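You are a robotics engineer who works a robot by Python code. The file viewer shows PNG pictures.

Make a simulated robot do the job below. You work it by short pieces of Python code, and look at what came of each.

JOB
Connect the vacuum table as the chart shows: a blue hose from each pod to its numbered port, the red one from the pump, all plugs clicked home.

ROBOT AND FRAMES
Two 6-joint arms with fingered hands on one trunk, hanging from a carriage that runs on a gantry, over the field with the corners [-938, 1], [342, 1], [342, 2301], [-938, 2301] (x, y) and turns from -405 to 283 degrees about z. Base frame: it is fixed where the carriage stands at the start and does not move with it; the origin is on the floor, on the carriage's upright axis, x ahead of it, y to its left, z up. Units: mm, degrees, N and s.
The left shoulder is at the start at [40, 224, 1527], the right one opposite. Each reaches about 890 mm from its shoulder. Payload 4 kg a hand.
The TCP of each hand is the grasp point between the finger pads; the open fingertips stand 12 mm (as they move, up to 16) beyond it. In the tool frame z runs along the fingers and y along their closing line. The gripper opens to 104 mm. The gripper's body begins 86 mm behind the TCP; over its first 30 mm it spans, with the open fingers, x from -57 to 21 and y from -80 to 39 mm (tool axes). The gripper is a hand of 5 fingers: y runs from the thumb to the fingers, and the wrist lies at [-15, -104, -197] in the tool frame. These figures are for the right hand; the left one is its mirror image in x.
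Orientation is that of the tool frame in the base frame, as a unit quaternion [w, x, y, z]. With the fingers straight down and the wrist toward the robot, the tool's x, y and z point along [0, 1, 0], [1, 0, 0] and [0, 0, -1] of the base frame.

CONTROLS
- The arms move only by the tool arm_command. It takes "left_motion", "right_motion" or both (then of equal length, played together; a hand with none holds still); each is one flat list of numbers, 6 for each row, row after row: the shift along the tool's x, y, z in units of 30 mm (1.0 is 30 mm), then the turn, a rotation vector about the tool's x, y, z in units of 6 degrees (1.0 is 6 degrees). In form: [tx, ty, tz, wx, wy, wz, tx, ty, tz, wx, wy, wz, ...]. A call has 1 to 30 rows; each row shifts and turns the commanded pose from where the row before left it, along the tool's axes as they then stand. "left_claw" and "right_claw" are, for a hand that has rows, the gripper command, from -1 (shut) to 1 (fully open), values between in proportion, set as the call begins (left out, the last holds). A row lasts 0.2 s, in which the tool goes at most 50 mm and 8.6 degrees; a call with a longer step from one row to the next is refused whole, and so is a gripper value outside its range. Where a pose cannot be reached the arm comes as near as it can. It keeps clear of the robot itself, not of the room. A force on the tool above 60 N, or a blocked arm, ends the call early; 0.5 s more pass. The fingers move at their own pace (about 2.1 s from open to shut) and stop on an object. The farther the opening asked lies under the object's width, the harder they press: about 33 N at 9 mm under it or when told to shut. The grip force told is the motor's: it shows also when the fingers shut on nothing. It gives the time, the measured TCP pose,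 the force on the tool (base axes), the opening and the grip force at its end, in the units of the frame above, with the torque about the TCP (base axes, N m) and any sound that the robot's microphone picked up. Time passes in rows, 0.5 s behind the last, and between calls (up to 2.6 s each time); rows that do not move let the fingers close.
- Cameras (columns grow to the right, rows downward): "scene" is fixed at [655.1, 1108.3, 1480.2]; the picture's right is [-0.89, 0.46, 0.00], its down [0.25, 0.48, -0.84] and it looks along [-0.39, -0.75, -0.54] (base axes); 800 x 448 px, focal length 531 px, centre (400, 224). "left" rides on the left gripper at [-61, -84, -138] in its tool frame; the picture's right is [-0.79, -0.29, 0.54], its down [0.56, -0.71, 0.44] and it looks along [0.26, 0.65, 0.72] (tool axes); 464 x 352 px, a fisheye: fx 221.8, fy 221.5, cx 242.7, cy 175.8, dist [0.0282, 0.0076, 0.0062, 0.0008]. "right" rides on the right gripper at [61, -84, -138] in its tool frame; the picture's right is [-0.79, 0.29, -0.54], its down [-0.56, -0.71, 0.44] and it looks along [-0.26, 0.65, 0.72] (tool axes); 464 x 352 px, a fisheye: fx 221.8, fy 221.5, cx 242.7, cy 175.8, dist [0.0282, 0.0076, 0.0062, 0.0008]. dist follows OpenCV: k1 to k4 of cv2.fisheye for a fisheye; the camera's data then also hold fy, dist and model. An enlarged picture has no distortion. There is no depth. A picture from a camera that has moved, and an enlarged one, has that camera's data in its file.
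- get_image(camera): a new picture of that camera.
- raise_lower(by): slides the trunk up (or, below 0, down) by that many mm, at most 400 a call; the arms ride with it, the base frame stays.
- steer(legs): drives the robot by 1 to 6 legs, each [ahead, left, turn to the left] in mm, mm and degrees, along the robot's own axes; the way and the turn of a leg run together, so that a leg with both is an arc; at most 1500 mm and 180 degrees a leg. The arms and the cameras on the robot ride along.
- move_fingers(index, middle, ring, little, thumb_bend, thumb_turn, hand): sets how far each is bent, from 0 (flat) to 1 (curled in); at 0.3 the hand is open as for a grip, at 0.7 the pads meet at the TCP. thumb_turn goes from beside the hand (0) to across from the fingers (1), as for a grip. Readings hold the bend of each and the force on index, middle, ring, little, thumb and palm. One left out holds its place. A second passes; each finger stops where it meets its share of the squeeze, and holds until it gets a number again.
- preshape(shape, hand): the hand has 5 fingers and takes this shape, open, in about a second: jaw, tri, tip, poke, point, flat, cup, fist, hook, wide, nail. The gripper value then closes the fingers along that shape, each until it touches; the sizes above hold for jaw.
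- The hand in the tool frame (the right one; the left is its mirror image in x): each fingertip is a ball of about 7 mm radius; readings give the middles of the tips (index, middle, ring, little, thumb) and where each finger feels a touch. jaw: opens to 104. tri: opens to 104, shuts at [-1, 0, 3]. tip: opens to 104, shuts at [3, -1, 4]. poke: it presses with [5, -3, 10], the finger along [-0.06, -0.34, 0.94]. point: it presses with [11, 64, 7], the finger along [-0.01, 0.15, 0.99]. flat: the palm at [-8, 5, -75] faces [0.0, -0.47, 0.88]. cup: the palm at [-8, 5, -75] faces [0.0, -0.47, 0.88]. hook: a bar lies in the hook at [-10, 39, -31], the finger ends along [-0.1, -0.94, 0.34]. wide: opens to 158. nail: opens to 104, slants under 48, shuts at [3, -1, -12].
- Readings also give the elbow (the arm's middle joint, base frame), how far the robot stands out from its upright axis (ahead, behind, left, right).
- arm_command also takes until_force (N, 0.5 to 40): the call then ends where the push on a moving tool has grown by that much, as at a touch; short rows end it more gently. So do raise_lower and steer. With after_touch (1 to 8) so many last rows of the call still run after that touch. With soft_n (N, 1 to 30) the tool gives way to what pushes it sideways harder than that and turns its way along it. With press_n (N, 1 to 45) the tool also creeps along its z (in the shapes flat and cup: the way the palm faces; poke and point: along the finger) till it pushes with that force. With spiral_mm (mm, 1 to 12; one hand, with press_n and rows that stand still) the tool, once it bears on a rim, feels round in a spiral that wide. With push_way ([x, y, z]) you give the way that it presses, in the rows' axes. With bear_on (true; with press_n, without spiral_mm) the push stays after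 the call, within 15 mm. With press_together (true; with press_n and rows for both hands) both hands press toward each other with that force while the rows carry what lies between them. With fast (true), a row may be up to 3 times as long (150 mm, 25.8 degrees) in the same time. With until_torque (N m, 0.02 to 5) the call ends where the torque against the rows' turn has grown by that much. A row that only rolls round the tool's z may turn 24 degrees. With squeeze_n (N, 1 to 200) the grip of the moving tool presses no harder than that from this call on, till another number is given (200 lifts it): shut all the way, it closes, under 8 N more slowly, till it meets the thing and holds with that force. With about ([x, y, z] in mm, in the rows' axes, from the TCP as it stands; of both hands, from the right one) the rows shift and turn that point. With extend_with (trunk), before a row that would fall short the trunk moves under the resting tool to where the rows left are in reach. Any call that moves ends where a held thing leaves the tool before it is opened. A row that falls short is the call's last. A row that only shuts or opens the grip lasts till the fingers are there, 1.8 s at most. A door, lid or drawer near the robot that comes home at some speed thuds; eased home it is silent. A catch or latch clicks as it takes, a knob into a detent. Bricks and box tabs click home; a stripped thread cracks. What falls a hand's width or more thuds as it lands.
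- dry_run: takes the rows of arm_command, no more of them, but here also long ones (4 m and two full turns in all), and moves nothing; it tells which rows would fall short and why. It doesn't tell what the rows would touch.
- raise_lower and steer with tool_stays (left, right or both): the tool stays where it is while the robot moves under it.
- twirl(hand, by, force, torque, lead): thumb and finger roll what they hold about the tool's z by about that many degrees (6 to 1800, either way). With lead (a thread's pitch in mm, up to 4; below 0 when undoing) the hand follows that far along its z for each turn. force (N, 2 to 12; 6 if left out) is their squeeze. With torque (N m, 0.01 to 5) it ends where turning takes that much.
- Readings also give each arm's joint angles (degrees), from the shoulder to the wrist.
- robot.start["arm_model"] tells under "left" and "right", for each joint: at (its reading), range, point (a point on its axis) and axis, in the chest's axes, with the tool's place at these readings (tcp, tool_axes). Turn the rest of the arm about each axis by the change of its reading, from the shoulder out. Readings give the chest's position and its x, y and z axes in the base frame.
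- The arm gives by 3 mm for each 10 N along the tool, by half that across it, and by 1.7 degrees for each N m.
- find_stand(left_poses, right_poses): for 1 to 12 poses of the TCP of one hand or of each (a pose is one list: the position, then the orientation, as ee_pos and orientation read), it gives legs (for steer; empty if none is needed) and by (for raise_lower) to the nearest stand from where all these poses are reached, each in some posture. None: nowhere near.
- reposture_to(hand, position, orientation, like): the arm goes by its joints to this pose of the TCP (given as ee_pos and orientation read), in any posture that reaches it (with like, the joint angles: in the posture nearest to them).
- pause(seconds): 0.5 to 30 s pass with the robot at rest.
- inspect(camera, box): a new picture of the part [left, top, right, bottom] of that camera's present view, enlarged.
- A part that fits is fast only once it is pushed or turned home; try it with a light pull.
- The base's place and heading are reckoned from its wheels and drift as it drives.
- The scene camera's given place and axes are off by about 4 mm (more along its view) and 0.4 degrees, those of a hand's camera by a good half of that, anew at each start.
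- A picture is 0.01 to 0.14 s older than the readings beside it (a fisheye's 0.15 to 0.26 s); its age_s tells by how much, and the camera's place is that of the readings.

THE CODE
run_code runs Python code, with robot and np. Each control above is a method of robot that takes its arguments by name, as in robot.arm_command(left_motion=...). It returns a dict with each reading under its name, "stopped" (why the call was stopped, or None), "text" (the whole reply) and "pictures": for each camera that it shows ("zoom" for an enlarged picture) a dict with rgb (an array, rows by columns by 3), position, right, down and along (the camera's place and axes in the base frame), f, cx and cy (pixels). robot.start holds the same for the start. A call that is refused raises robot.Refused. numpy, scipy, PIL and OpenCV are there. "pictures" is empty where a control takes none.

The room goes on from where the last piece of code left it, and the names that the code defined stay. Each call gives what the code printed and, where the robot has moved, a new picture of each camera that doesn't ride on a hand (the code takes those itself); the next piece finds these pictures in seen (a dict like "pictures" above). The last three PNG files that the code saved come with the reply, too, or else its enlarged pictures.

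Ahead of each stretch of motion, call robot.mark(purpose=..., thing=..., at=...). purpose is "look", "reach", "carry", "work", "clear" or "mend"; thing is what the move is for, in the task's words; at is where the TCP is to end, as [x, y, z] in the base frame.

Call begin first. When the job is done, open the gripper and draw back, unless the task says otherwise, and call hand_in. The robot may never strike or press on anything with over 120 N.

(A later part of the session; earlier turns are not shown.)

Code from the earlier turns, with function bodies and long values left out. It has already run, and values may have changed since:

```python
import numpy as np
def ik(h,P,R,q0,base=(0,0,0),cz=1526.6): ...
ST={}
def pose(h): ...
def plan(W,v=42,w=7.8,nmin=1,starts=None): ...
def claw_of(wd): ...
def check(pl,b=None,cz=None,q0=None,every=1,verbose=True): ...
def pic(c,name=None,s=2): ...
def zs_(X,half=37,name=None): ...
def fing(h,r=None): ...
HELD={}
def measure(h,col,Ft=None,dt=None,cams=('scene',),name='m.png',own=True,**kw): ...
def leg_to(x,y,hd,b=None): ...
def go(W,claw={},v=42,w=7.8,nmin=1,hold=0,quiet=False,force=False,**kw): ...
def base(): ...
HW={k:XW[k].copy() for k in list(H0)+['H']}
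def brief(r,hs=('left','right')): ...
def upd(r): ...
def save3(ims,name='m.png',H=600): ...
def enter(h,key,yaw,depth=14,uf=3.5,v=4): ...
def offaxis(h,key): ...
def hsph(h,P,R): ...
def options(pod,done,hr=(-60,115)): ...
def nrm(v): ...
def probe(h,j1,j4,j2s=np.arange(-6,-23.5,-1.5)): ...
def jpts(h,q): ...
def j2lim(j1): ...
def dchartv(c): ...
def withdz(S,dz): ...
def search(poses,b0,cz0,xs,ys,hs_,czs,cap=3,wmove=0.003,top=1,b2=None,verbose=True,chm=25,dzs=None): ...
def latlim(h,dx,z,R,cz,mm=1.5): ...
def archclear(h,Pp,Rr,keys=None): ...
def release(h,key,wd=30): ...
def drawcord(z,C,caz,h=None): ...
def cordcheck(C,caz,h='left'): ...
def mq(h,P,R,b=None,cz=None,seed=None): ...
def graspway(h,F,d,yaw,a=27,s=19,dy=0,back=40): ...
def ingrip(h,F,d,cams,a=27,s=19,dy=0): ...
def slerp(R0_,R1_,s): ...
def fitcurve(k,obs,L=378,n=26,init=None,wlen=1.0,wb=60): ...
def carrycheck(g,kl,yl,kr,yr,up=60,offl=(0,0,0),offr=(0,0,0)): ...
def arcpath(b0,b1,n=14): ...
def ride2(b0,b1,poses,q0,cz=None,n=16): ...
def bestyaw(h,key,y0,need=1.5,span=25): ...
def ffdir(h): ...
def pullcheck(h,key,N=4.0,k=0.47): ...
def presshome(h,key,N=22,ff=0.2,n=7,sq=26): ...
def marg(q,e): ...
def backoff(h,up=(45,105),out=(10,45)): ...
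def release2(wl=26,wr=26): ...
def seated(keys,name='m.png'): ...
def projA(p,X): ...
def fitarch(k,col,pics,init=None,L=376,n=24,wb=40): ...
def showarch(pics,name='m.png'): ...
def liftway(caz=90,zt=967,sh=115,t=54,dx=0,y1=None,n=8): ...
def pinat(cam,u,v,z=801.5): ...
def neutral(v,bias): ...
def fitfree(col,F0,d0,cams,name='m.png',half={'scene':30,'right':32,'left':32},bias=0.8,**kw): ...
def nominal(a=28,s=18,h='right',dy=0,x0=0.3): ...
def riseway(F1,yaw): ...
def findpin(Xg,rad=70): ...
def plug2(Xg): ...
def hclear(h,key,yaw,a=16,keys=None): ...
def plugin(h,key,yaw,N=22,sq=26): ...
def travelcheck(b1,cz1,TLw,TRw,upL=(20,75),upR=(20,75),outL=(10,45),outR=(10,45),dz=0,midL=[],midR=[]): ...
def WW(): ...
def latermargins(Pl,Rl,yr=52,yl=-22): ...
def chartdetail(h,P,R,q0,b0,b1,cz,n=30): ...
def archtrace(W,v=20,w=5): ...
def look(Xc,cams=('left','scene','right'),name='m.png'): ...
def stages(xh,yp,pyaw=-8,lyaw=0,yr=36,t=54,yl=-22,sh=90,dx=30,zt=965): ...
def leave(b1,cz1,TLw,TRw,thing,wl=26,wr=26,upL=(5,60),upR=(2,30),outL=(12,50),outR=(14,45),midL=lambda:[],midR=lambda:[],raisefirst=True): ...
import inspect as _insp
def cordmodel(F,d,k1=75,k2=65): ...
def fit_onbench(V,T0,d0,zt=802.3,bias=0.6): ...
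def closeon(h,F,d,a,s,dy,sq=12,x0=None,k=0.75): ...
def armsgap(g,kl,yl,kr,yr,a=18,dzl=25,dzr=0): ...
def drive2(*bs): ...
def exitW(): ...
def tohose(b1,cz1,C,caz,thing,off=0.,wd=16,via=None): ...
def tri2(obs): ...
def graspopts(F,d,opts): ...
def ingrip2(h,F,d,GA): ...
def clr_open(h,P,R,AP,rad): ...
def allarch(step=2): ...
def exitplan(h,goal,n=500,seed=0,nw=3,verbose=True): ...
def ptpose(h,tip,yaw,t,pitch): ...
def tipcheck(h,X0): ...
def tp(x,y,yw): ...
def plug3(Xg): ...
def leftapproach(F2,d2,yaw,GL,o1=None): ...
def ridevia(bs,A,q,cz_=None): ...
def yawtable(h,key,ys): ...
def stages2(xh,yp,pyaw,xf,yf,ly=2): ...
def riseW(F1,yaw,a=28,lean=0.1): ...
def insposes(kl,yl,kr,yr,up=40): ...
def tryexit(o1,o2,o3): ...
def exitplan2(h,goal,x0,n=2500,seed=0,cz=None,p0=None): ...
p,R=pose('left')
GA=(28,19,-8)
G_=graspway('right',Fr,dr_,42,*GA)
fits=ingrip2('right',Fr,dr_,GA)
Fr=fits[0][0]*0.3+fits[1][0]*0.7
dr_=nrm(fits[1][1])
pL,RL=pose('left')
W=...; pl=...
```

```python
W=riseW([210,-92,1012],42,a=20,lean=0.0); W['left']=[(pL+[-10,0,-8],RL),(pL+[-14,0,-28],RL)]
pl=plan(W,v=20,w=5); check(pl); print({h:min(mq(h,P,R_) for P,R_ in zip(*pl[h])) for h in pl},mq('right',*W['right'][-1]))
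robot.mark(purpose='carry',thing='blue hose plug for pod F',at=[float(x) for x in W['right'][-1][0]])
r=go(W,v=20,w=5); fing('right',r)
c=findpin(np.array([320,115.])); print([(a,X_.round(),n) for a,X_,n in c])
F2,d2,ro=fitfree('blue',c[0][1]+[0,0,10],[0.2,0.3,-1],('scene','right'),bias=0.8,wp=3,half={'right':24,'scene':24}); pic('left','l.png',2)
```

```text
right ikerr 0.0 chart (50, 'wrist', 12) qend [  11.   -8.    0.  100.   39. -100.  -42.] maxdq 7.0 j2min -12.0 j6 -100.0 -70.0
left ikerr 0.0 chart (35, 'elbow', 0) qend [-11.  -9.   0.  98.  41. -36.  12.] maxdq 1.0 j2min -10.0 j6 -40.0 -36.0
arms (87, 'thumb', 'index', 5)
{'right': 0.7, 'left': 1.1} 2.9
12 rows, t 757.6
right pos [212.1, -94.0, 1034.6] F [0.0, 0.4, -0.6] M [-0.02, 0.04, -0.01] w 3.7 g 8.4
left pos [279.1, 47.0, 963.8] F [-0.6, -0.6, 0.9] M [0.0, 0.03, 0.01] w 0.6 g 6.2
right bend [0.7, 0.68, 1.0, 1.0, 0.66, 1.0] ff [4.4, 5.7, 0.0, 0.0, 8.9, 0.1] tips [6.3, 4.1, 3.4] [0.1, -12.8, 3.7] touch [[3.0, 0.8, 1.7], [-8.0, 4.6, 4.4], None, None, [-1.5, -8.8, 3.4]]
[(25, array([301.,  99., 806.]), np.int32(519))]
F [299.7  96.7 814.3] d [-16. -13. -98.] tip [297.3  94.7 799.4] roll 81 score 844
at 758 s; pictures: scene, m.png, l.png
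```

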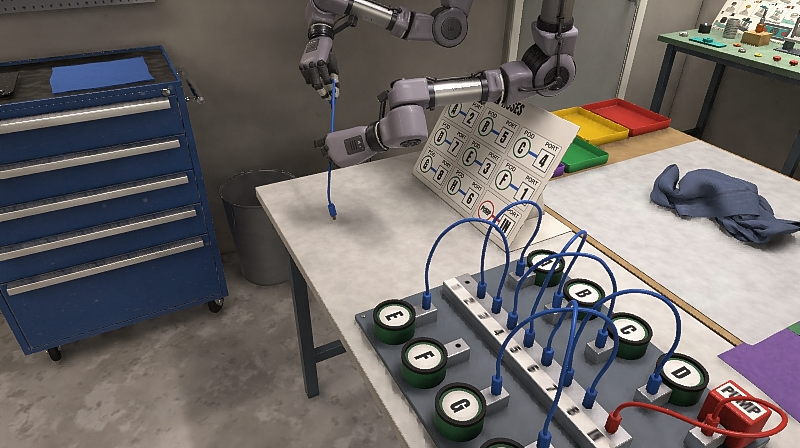

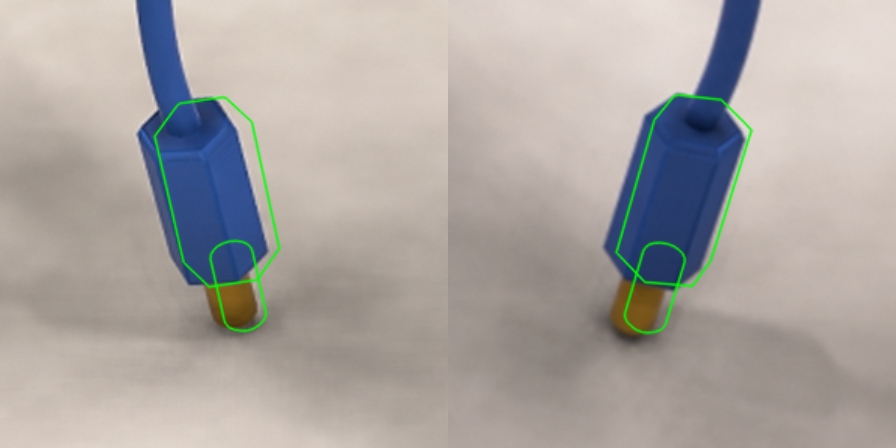

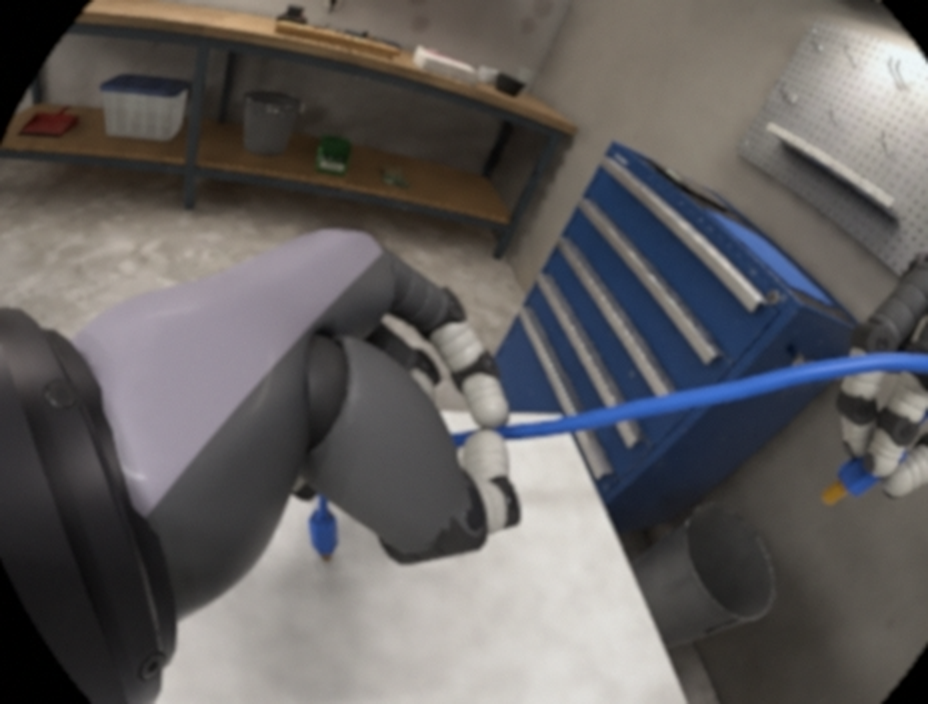

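```python
robot.mark(purpose='reach',thing='blue hose plug for port 1',at=[297.,95.,838.])
r=upd(robot.arm_command(left_motion=[0.]*6*2,left_claw=claw_of(26))); brief(r); fing('right',r)
z=zs_(np.array([280,50,900.]),110); save3([z['rgb']],'m.png',600); pic('left','l.png',2); pic('right','r.png',2)
```

```text
left pos [279.0, 47.2, 963.7] F [-0.8, 0.3, 0.4] M [0.0, 0.0, -0.04] w 26.1 g 0.1
right pos [212.0, -94.1, 1034.4] F [-0.2, 0.2, 0.5] M [0.02, 0.0, 0.03] w 3.7 g 7.5
right bend [0.7, 0.68, 1.0, 1.0, 0.66, 1.0] ff [4.7, 5.9, 0.0, 0.0, 8.8, 0.0] tips [6.3, 4.1, 3.4] [0.1, -12.8, 3.7] touch [[2.8, 2.8, 1.0], [-7.8, 5.6, 3.5], None, None, [-2.0, -9.1, 2.9]]
at 759 s; pictures: scene, m.png, l.png, r.png
```

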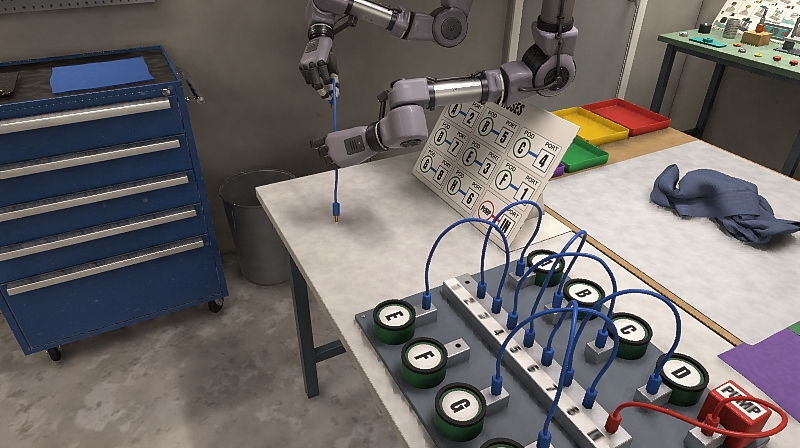

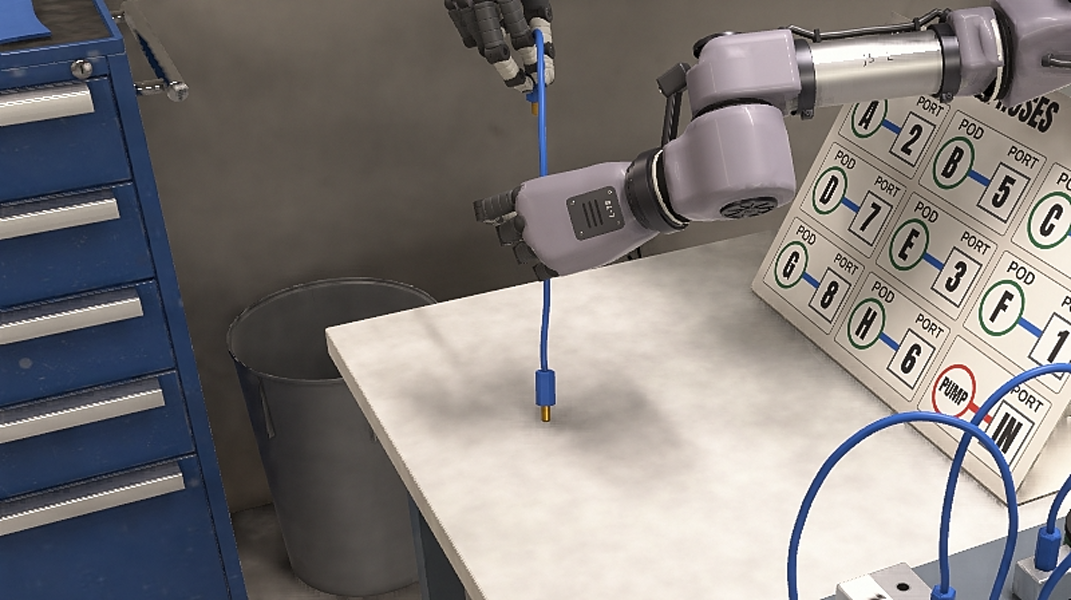

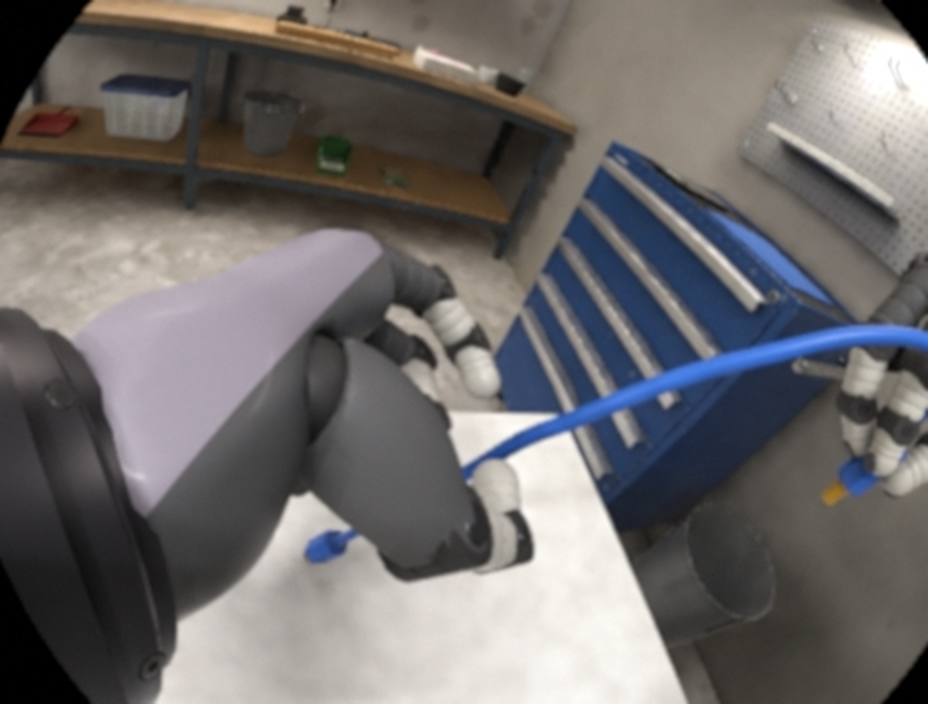

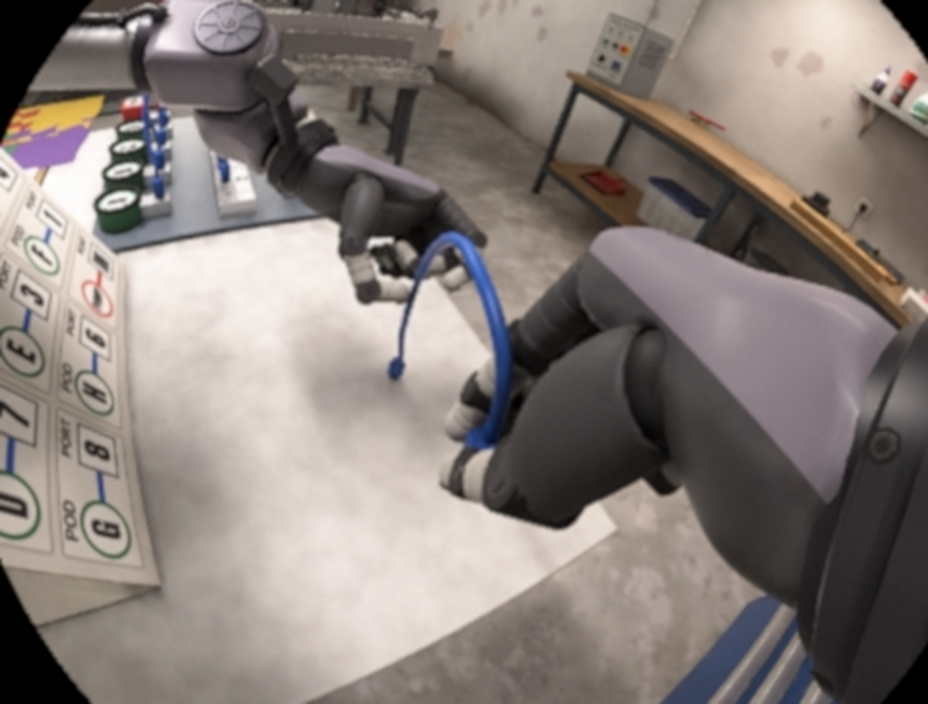

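```python
print(pose('left'), pose('right'), base())
```

```text
(array([279. ,  47.2, 963.7]), array([[-0. ,  1. ,  0. ],
       [ 0.5,  0. , -0.8],
       [-0.8,  0. , -0.5]])) (array([ 212. ,  -94.1, 1034.4]), array([[-0.7,  0.7, -0.2],
       [ 0.7,  0.7,  0.3],
       [ 0.3,  0.1, -0.9]])) (-186.6, 111.6, -17.759078792856396)
at 759 s; pictures: none, as the robot has not moved
```

```python
a=pic('scene'); b=pic('left'); c=pic('right')
save3([a['rgb']],'a.png',800)
save3([b['rgb'],c['rgb']],'b.png',700)
z=zs_([270,30,960],110); save3([z['rgb']],'c.png',800)
print(ST['left_fingertips'], ST['left_gripper_width'])
```

```text
[[-7.6, 18.8, -11.7], [9.4, -4.7, -46.9], [25.8, -7.9, -54.9], [42.3, -9.7, -62.2], [-0.4, -20.8, -13.2]] 26.1
at 759 s; pictures: a.png, b.png, c.png
```

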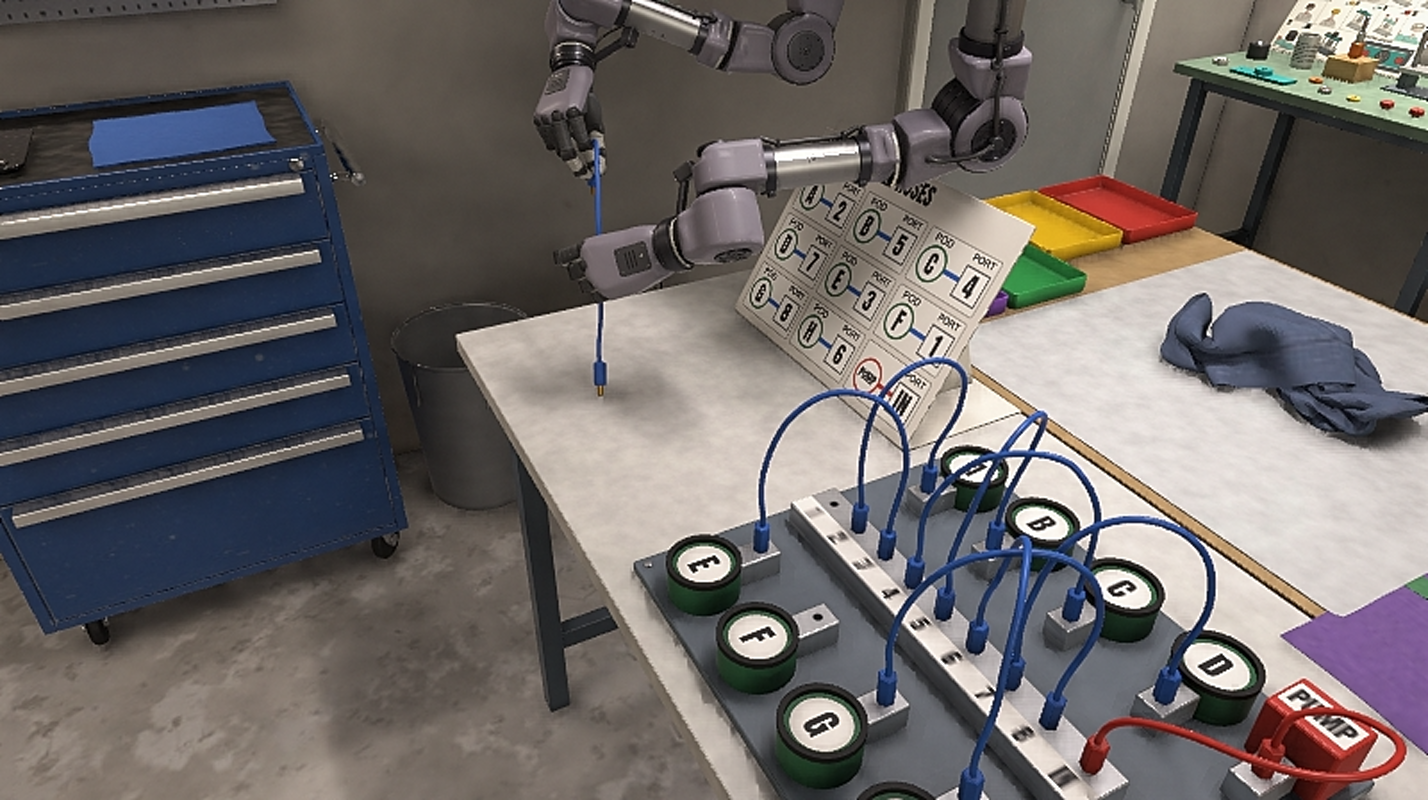

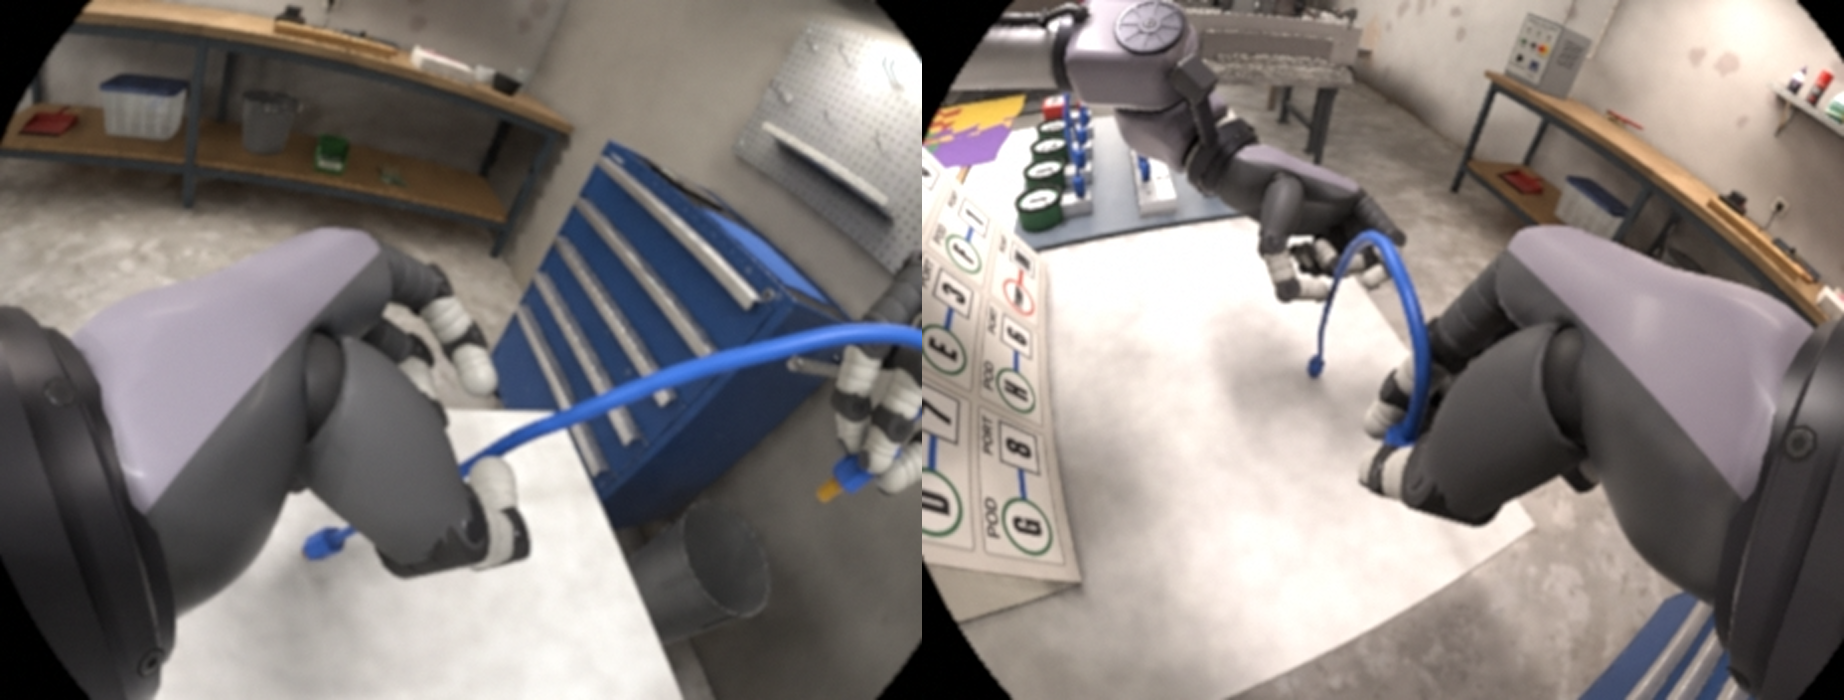

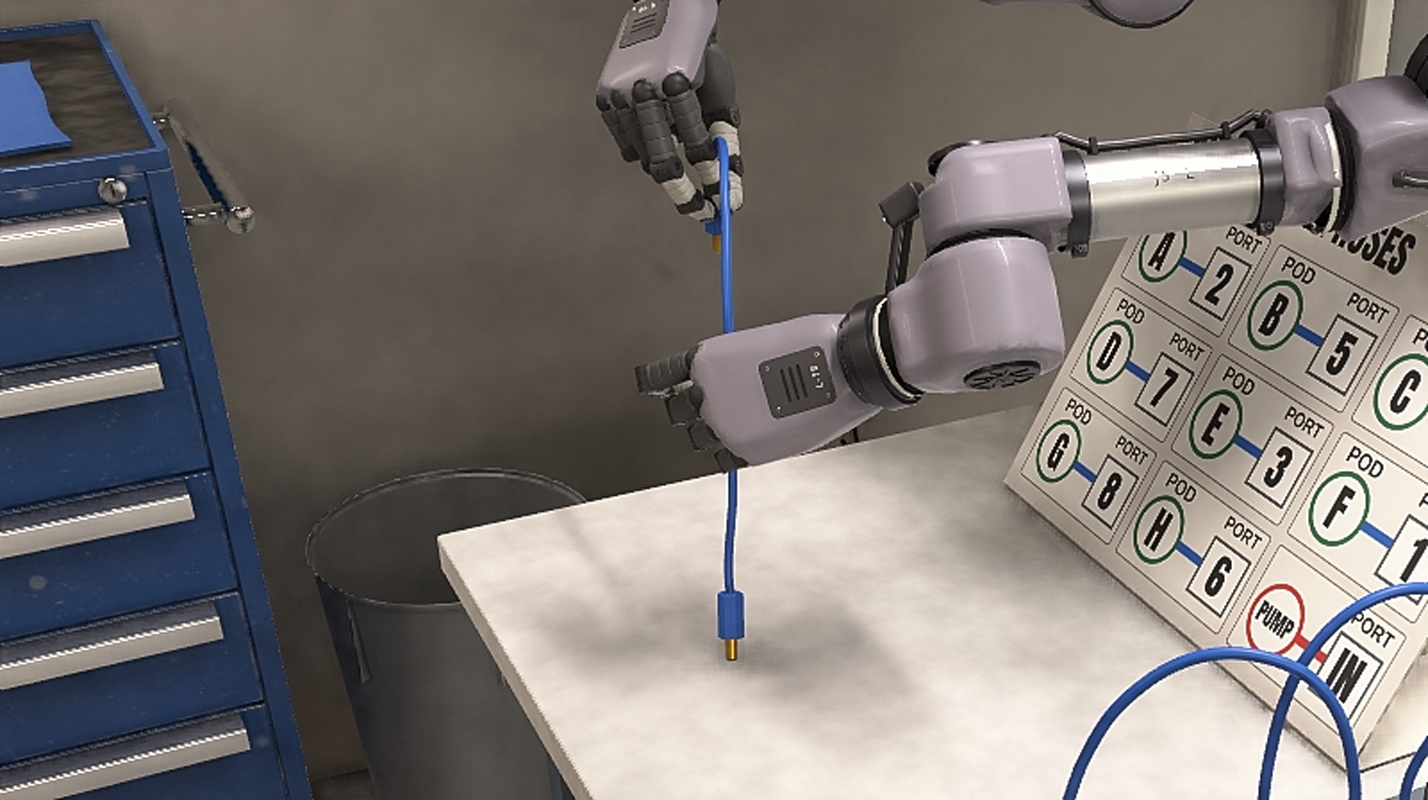

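```python
f2=plug3([293,100])
print(f2)
F0,d0=f2[0]
F2,d2,ro2=fitfree('blue',(f2[0][0]+f2[1][0])/2,nrm(f2[0][1]+f2[1][1]),('scene','left','right'),name='b.png',bias=0.8,wp=3,half={'scene':22,'right':24,'left':28})
GL=(26,20,-4)
for yaw in (-25,-32,-38,-45):
    G_=graspway('left',F2,d2,yaw,*GL,back=42)
    print(yaw,[mq('left',*g) for g in G_],[g[0].round() for g in G_])
```

```text
[(6, array([298., 104., 806.]), np.int32(1013))]
scene [297.5 104.1 816. ] [ 15.  27. -95.]
right [293.3 102.8 815.4] [ 19.  36. -91.]
((array([297.5, 104.1, 816. ]), array([ 0.1,  0.3, -1. ])), (array([293.3, 102.8, 815.4]), array([ 0.2,  0.4, -0.9])))
F [296.5 102.2 814.4] d [ 19.  31. -93.] tip [299.3 106.9 800.2] roll 17 score 1268
-25 [3.0, 0.3, -1.9] [array([312., 134., 852.]), array([302., 113., 839.]), array([293.,  97., 836.])]
-32 [4.4, 1.8, -0.5] [array([316., 132., 852.]), array([303., 112., 839.]), array([293.,  97., 836.])]
-38 [5.5, 2.9, 0.6] [array([319., 129., 852.]), array([305., 111., 839.]), array([293.,  96., 836.])]
-45 [6.4, 3.9, 1.8] [array([323., 126., 852.]), array([307., 110., 839.]), array([293.,  96., 836.])]
at 759 s; pictures: m.png, b.png
```

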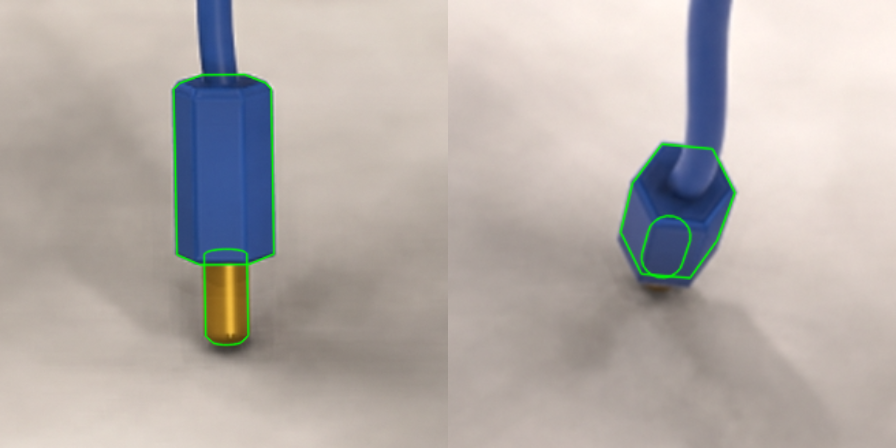

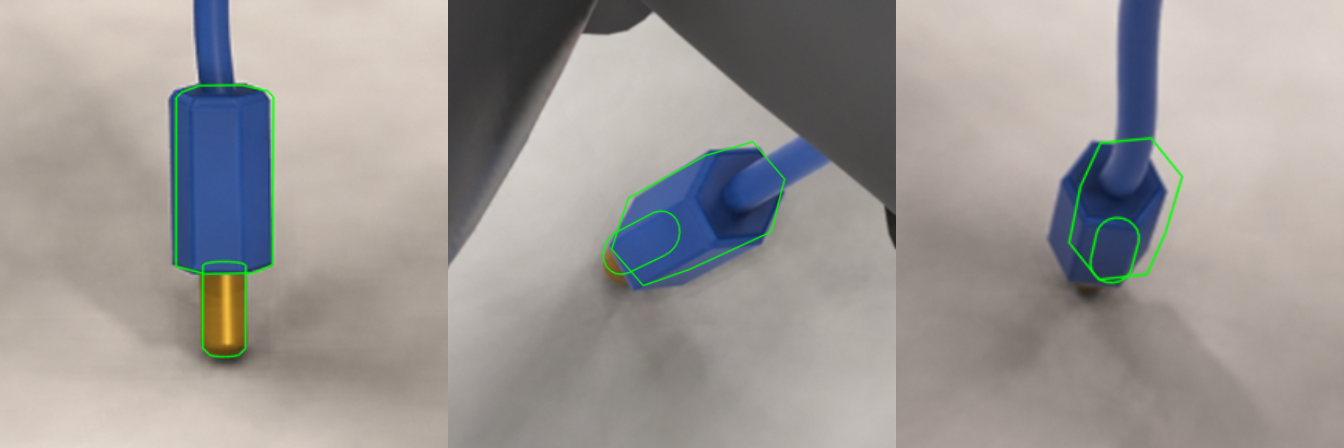

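```python
for yaw in (-32,-38,-45,-52):
    G_=graspway('left',F2,d2,yaw,*GL,back=42)
    for cz in (ST['chest position'][2],1460,1520):
        q,e,_=ik('left',*G_[-1],ST['left_joint angles'],base(),cz)
        print(yaw,round(cz),q.round(),round(e,1),mq('left',*G_[-1],cz=cz))
print(ST['left_joint angles'], ST['right_joint angles'])
```

```text
-32 1489 [ -0. -11.   0.  75.   7. -38. -22.] 0.0 -0.5
-32 1460 [ -2. -13.   0.  82.   6. -44. -22.] 0.0 -1.6
-32 1520 [  2. -10.   0.  67.  10. -32. -24.] 0.0 0.5
-38 1489 [  2. -10.   0.  75.  11. -43. -28.] 0.0 0.6
-38 1460 [  0. -11.   0.  82.   9. -48. -27.] 0.0 -0.4
-38 1520 [  4.  -9.   0.  66.  14. -37. -30.] 0.0 1.6
-45 1489 [  4.  -9.   0.  74.  15. -48. -34.] 0.0 1.8
-45 1460 [  2. -10.   0.  81.  13. -54. -32.] 0.0 0.9
-45 1520 [  7.  -8.   0.  65.  17. -42. -36.] 0.0 2.6
-52 1489 [  7.  -8.   0.  72.  18. -54. -39.] 0.0 2.7
-52 1460 [  5.  -9.   0.  79.  16. -59. -37.] 0.0 1.9
-52 1520 [  9.  -7.   0.  63.  20. -48. -42.] 0.0 3.5
[-11.2, -9.0, 0.0, 98.2, 40.8, -36.5, 11.8] [11.5, -8.3, 0.0, 99.8, 38.3, -100.0, -42.2]
at 759 s; pictures: none, as the robot has not moved
```

```python
G_=graspway('left',F2,d2,-40,*GL,back=42)
pL,RL=pose('left')
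robot.mark(purpose='reach',thing='blue hose plug for port 1',at=[float(x) for x in G_[-1][0]])
W={'left':[(pL+[6,28,3],RL),(pL+[22,68,0],slerp(RL,G_[0][1],0.25))]}
q=check(plan(W,v=25,w=5))
go(W,v=25,w=5)
r=upd(robot.preshape(shape='tri',hand='left')); brief(r)
z=zs_([280,60,920],110); save3([z['rgb'],pic('left')['rgb']],'c.png',600)
F2b,d2b,ro2=fitfree('blue',F2,d2,('scene','left'),name='b.png',bias=0.8,wp=3,half={'scene':22,'right':24,'left':28})
```

```text
left ikerr 0.0 chart (33, 'elbow', 2) qend [ -9.   2.   0. 101.  41. -45.   8.] maxdq 4.0 j2min -9.0 j6 -45.0 -36.0
7 rows, t 760.7
left pos [301.4, 114.6, 962.2] F [0.0, 0.3, 0.6] M [-0.03, 0.01, 0.02] w 26.1 g 0.1
left pos [301.4, 114.6, 962.2] F [-0.1, 0.4, 0.1] M [0.02, -0.01, 0.0] w 97.2 g 0.0
right pos [211.8, -94.0, 1034.2] F [0.8, 0.4, -0.3] M [-0.02, -0.05, -0.01] w 3.7 g 8.4
F [295.9 100.8 813.7] d [ 15.  24. -96.] tip [298.2 104.5 799.2] roll 18 score 619
at 762 s; pictures: scene, c.png, b.png
```

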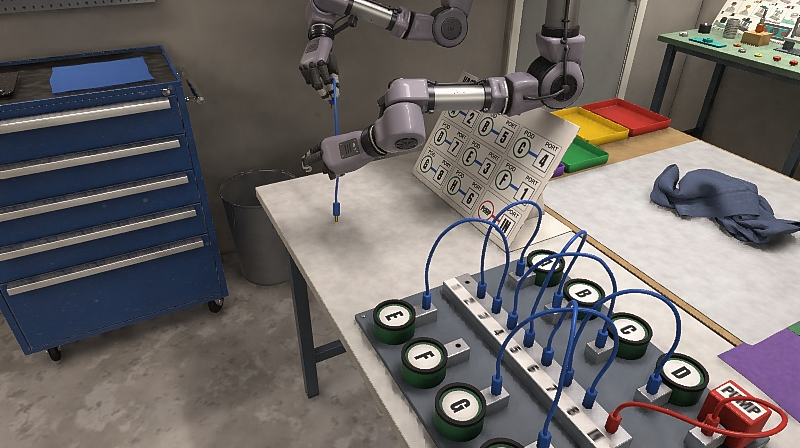

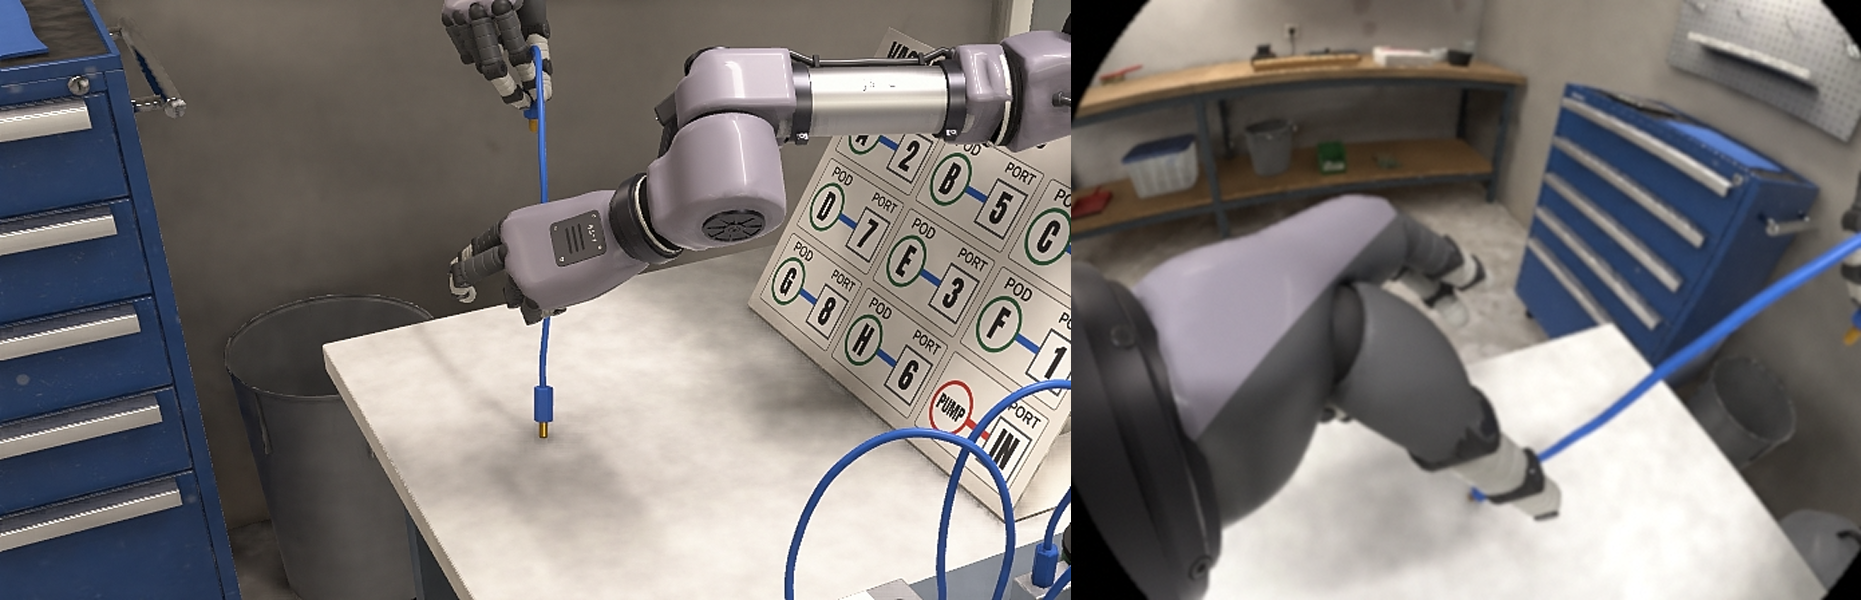

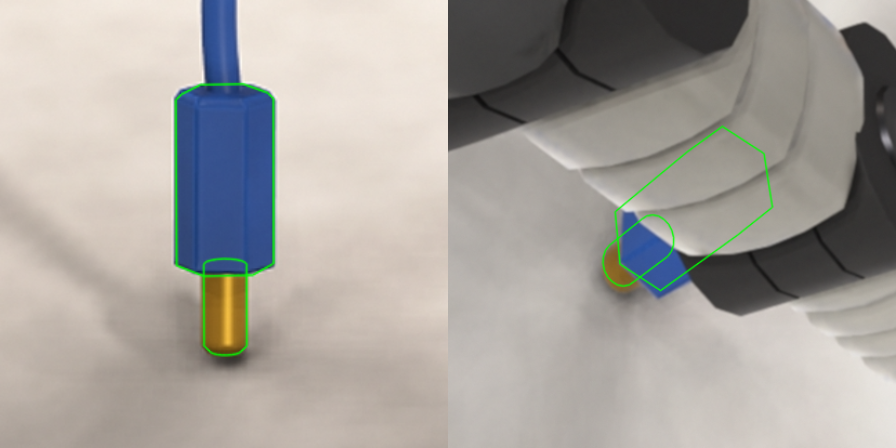

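```python
F2=np.array([296.3,102.0,815.0]); d2=nrm([0.18,0.30,-0.935])
G_=graspway('left',F2,d2,-40,*GL,back=42)
pL,RL=pose('left')
W={'left':[(np.array([322,134,900.]),slerp(RL,G_[0][1],0.7))]+G_}
q=check(plan(W,v=24,w=5.5))
go(W,claw={'left':claw_of(38)},v=24,w=5.5,hold=1)
fits=ingrip2('left',F2,d2,GL)
```

```text
left ikerr 0.0 chart (39, 'elbow', 0) qend [  2. -10.   0.  75.  14. -45. -30.] maxdq 5.0 j2min -10.0 j6 -53.0 -45.0
14 rows, t 764.6
left pos [291.1, 96.8, 836.6] F [-0.3, -0.1, -0.2] M [0.0, -0.02, 0.01] w 37.7 g 0.0
left F [295.  100.9 816.2] d [ 21.  29. -93.] roll 30 err [-1.   0.8 -1.6]
right F [292.9 103.3 815.8] d [ 21.  37. -91.] roll 23 err [-1.6 -1.2 -0.6]
at 765 s; pictures: scene, m.png
```

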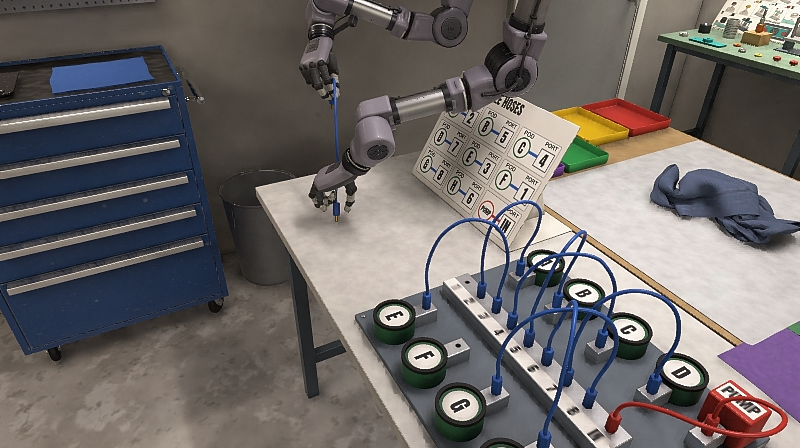

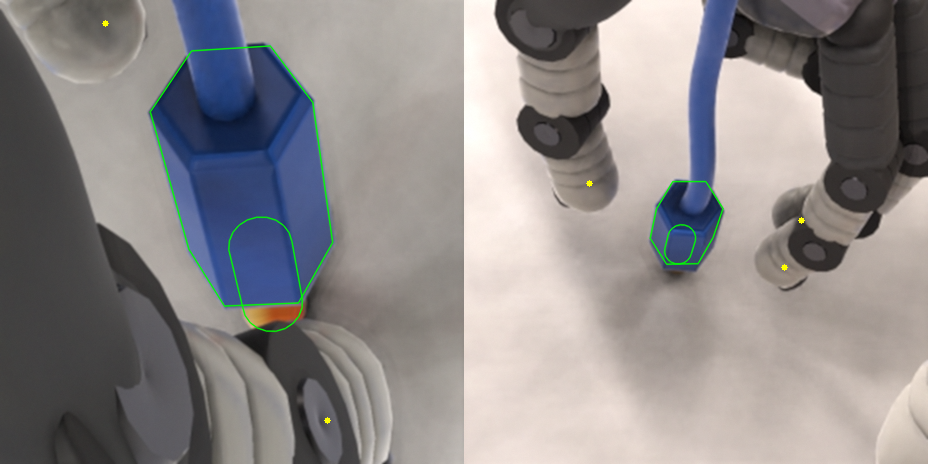

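```python
Fm=0.65*fits[0][0]+0.35*fits[1][0]; dm=nrm(fits[0][1]+fits[1][1])
r=closeon('left',Fm,dm,*GL,x0=-0.6,k=0.85)
```

```text
shift [-1.9  0.2 -1. ]
left pos [291.5, 95.4, 837.6] F [0.9, 0.1, 0.1] M [0.02, 0.02, 0.02] w 9.4 g 8.9
left bend [0.65, 0.67, 0.99, 0.99, 0.67, 1.0] ff [4.0, 3.8, 0.0, 0.1, 7.5, 0.0] tips [-7.0, 14.3, 4.7] [0.5, -10.9, 3.8] touch [[-5.8, 9.0, 3.1], [6.0, 7.7, 8.7], None, None, [-1.5, -6.4, 5.3]]
at 767 s; pictures: scene
```

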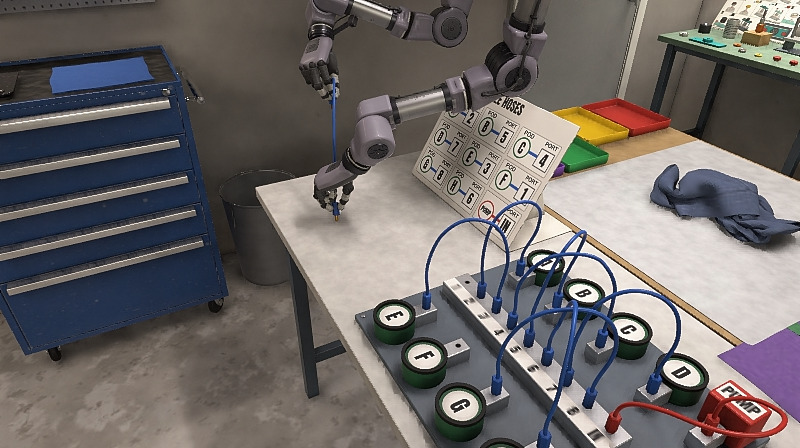

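```python
measure('left','blue',cams=('right','scene'),bias=0.3,wp=4,name='a.png')
HELD['right']=(*nominal(12,17,'right',-5,-5),0.)
measure('right','blue',cams=('left','scene'),bias=0.3,wp=4,name='b.png')
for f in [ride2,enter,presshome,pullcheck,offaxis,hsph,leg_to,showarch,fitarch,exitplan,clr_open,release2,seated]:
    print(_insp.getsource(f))
print({k:v.round() for k,v in HW.items()})
```

```text
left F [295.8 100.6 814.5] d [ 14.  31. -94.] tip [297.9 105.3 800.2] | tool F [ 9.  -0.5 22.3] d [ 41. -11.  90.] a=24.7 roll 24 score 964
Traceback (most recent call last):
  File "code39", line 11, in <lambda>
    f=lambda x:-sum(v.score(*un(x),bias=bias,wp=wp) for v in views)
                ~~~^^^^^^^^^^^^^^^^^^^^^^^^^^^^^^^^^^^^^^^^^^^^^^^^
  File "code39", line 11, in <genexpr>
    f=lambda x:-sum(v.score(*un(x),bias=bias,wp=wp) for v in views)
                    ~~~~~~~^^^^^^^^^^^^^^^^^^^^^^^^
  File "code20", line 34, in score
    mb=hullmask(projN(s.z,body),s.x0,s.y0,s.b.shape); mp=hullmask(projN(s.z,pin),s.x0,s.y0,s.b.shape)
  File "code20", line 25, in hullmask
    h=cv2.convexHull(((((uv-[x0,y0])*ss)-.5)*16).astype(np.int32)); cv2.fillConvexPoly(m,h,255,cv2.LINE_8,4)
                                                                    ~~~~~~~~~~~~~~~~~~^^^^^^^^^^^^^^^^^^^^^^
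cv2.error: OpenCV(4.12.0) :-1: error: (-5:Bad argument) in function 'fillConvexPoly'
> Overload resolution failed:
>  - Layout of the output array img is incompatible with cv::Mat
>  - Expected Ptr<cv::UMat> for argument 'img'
at 767 s; pictures: a.png
```

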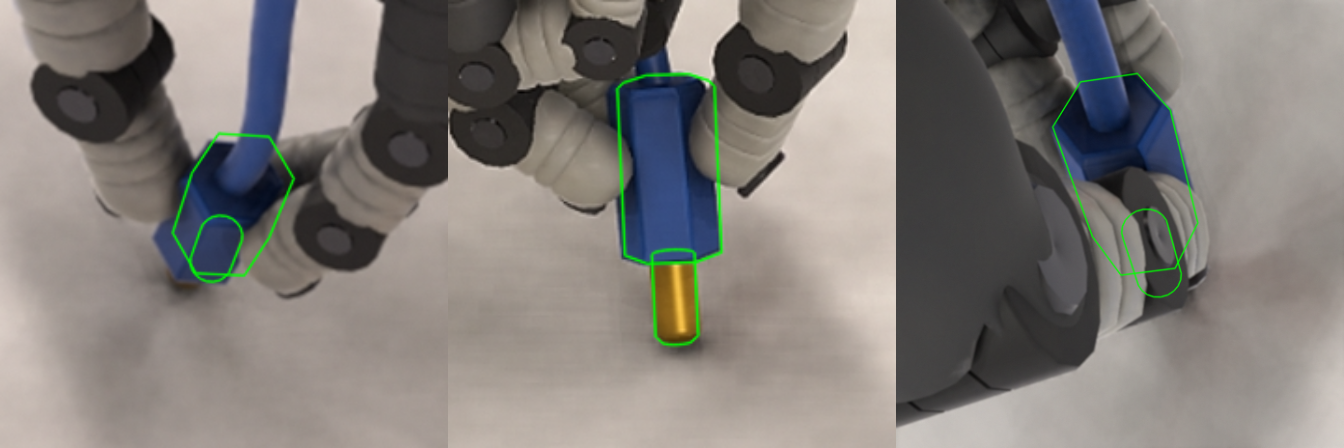

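```python
HELD['right']=(*nominal(12,17,'right',-5,-5),0.)
measure('right','blue',cams=('scene',),bias=0.3,wp=4,name='b.png')
print({k:v.round() for k,v in HW.items()})
```

```text
right F [ 222.5  -84.5 1014.2] d [ 21.   7. -97.] tip [225.7 -83.4 999.4] | tool F [-7.4 12.2 19.9] d [-42.  11.  90.] a=25.3 roll -52 score 217
{'A': array([ 72., 501., 840.]), 'B': array([ 72., 606., 840.]), 'C': array([ 72., 711., 840.]), 'D': array([ 71., 816., 840.]), 'P': array([ 60., 901., 840.]), 'E': array([280., 501., 840.]), 'F': array([280., 607., 840.]), 'G': array([280., 712., 840.]), 'p1': array([176., 476., 840.]), 'p2': array([176., 521., 840.]), 'p3': array([176., 566., 840.]), 'p4': array([176., 611., 840.]), 'p5': array([176., 656., 840.]), 'p6': array([176., 701., 840.]), 'p7': array([176., 746., 840.]), 'p8': array([176., 791., 840.]), 'IN': array([175., 836., 840.]), 'H': array([280., 817., 840.])}
at 767 s; pictures: b.png
```

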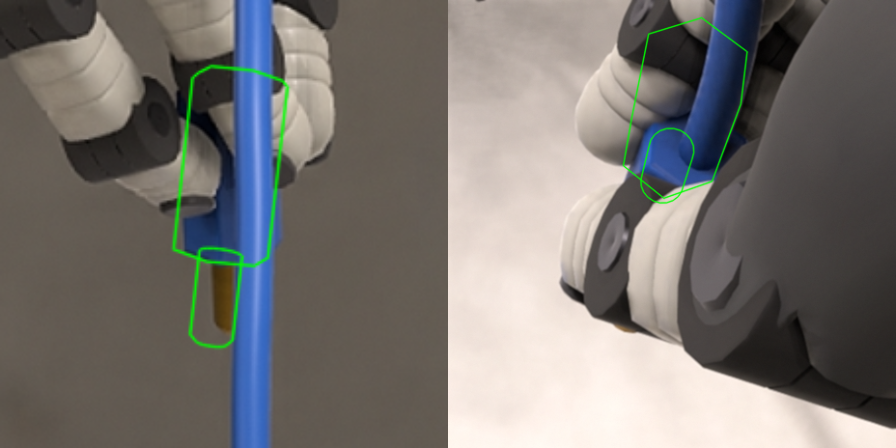

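```python
HELD['right']=(*nominal(12,17,'right',-5,-5),0.)
for y in (30,45,60,75,90): print('L p1',y,hclear('left','p1',y,a=20))
for y in (110,125,140,155,170): print('R F',y,hclear('right','F',y,a=10))
cz=ST['chest position'][2]
for yl,yr in ((60,140),(55,135),(65,145),(60,130)):
    print(yl,yr)
    g=search(insposes('p1',yl,'F',yr),base(),cz,np.arange(215,336,30),np.arange(55,236,30),np.arange(85,126,5),np.arange(1490,1611,30),verbose=(yl,yr)==(60,140))
    if g is not None: print('   gap',armsgap(g,'p1',yl,'F',yr))
```

```text
L p1 30 (-10, 'A')
L p1 45 (-7, 'A')
L p1 60 (-6, 'A')
L p1 75 (1, 'A')
L p1 90 (-1, 'A')
R F 110 (-4, 'E')
R F 125 (19, 'E')
R F 140 (42, 'E')
R F 155 (36, 'G')
R F 170 (32, 'G')
60 140
stand [ 335.  145.  105. 1580.] margins [5.5 3.  0.6 2.2 3.2 0.8] chart 92 arch 50
    left [  4  -5  59  47 -53 -66]
    left [ -3  -8  76  39 -59 -58]
    left [ -5 -10  74  34 -51 -63]
    right [ 25  -5  29  57 -40 -69]
    right [ 11  -8  59  38 -49 -51]
    right [ 10 -10  56  32 -40 -53]
   gap (110, 'index', 'index')
55 135
stand [ 335.  205.  110. 1610.] margins [4.8 2.7 1.  6.6 3.4 0.7] chart 91 arch 37
   gap (114, 'index', 'index')
65 145
stand [ 335.  235.  110. 1610.] margins [5.6 2.8 0.6 6.6 3.7 1.2] chart 95 arch 53
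   gap (106, 'index', 'index')
60 130
stand [ 335.  175.  110. 1610.] margins [ 4.4  1.6 -0.3  5.5  3.9  1.1] chart 92 arch 45
   gap (113, 'index', 'palm')
at 767 s; pictures: none, as the robot has not moved
```

```python
for yl,yr in ((70,140),(75,145),(75,150),(68,148),(60,148)):
    print(yl,yr,hclear('left','p1',yl,a=20))
    g=search(insposes('p1',yl,'F',yr),base(),cz,np.array([275,305,335]),np.arange(85,326,30),np.arange(95,131,2.5),np.array([1520,1550,1580,1600,1620]),verbose=False,wmove=0.001)
```

```text
70 140 (-1, 'A')
stand [ 335.   205.   107.5 1620. ] margins [5.9 3.  0.6 2.4 3.3 1. ] chart 100 arch 61
75 145 (1, 'A')
stand [ 335.   235.   107.5 1620. ] margins [6.2 3.1 0.4 4.7 2.6 0.4] chart 106 arch 69
75 150 (1, 'A')
stand [ 335.   325.   117.5 1620. ] margins [5.9 3.  0.8 6.5 3.4 0.8] chart 106 arch 66
68 148 (-2, 'A')
stand [ 335.  295.  115. 1620.] margins [5.7 3.  1.  6.8 3.8 1.2] chart 98 arch 56
60 148 (-6, 'A')
stand [ 335.  235.  110. 1620.] margins [5.8 3.6 1.7 5.  4.5 2.2] chart 92 arch 44
at 767 s; pictures: none, as the robot has not moved
```

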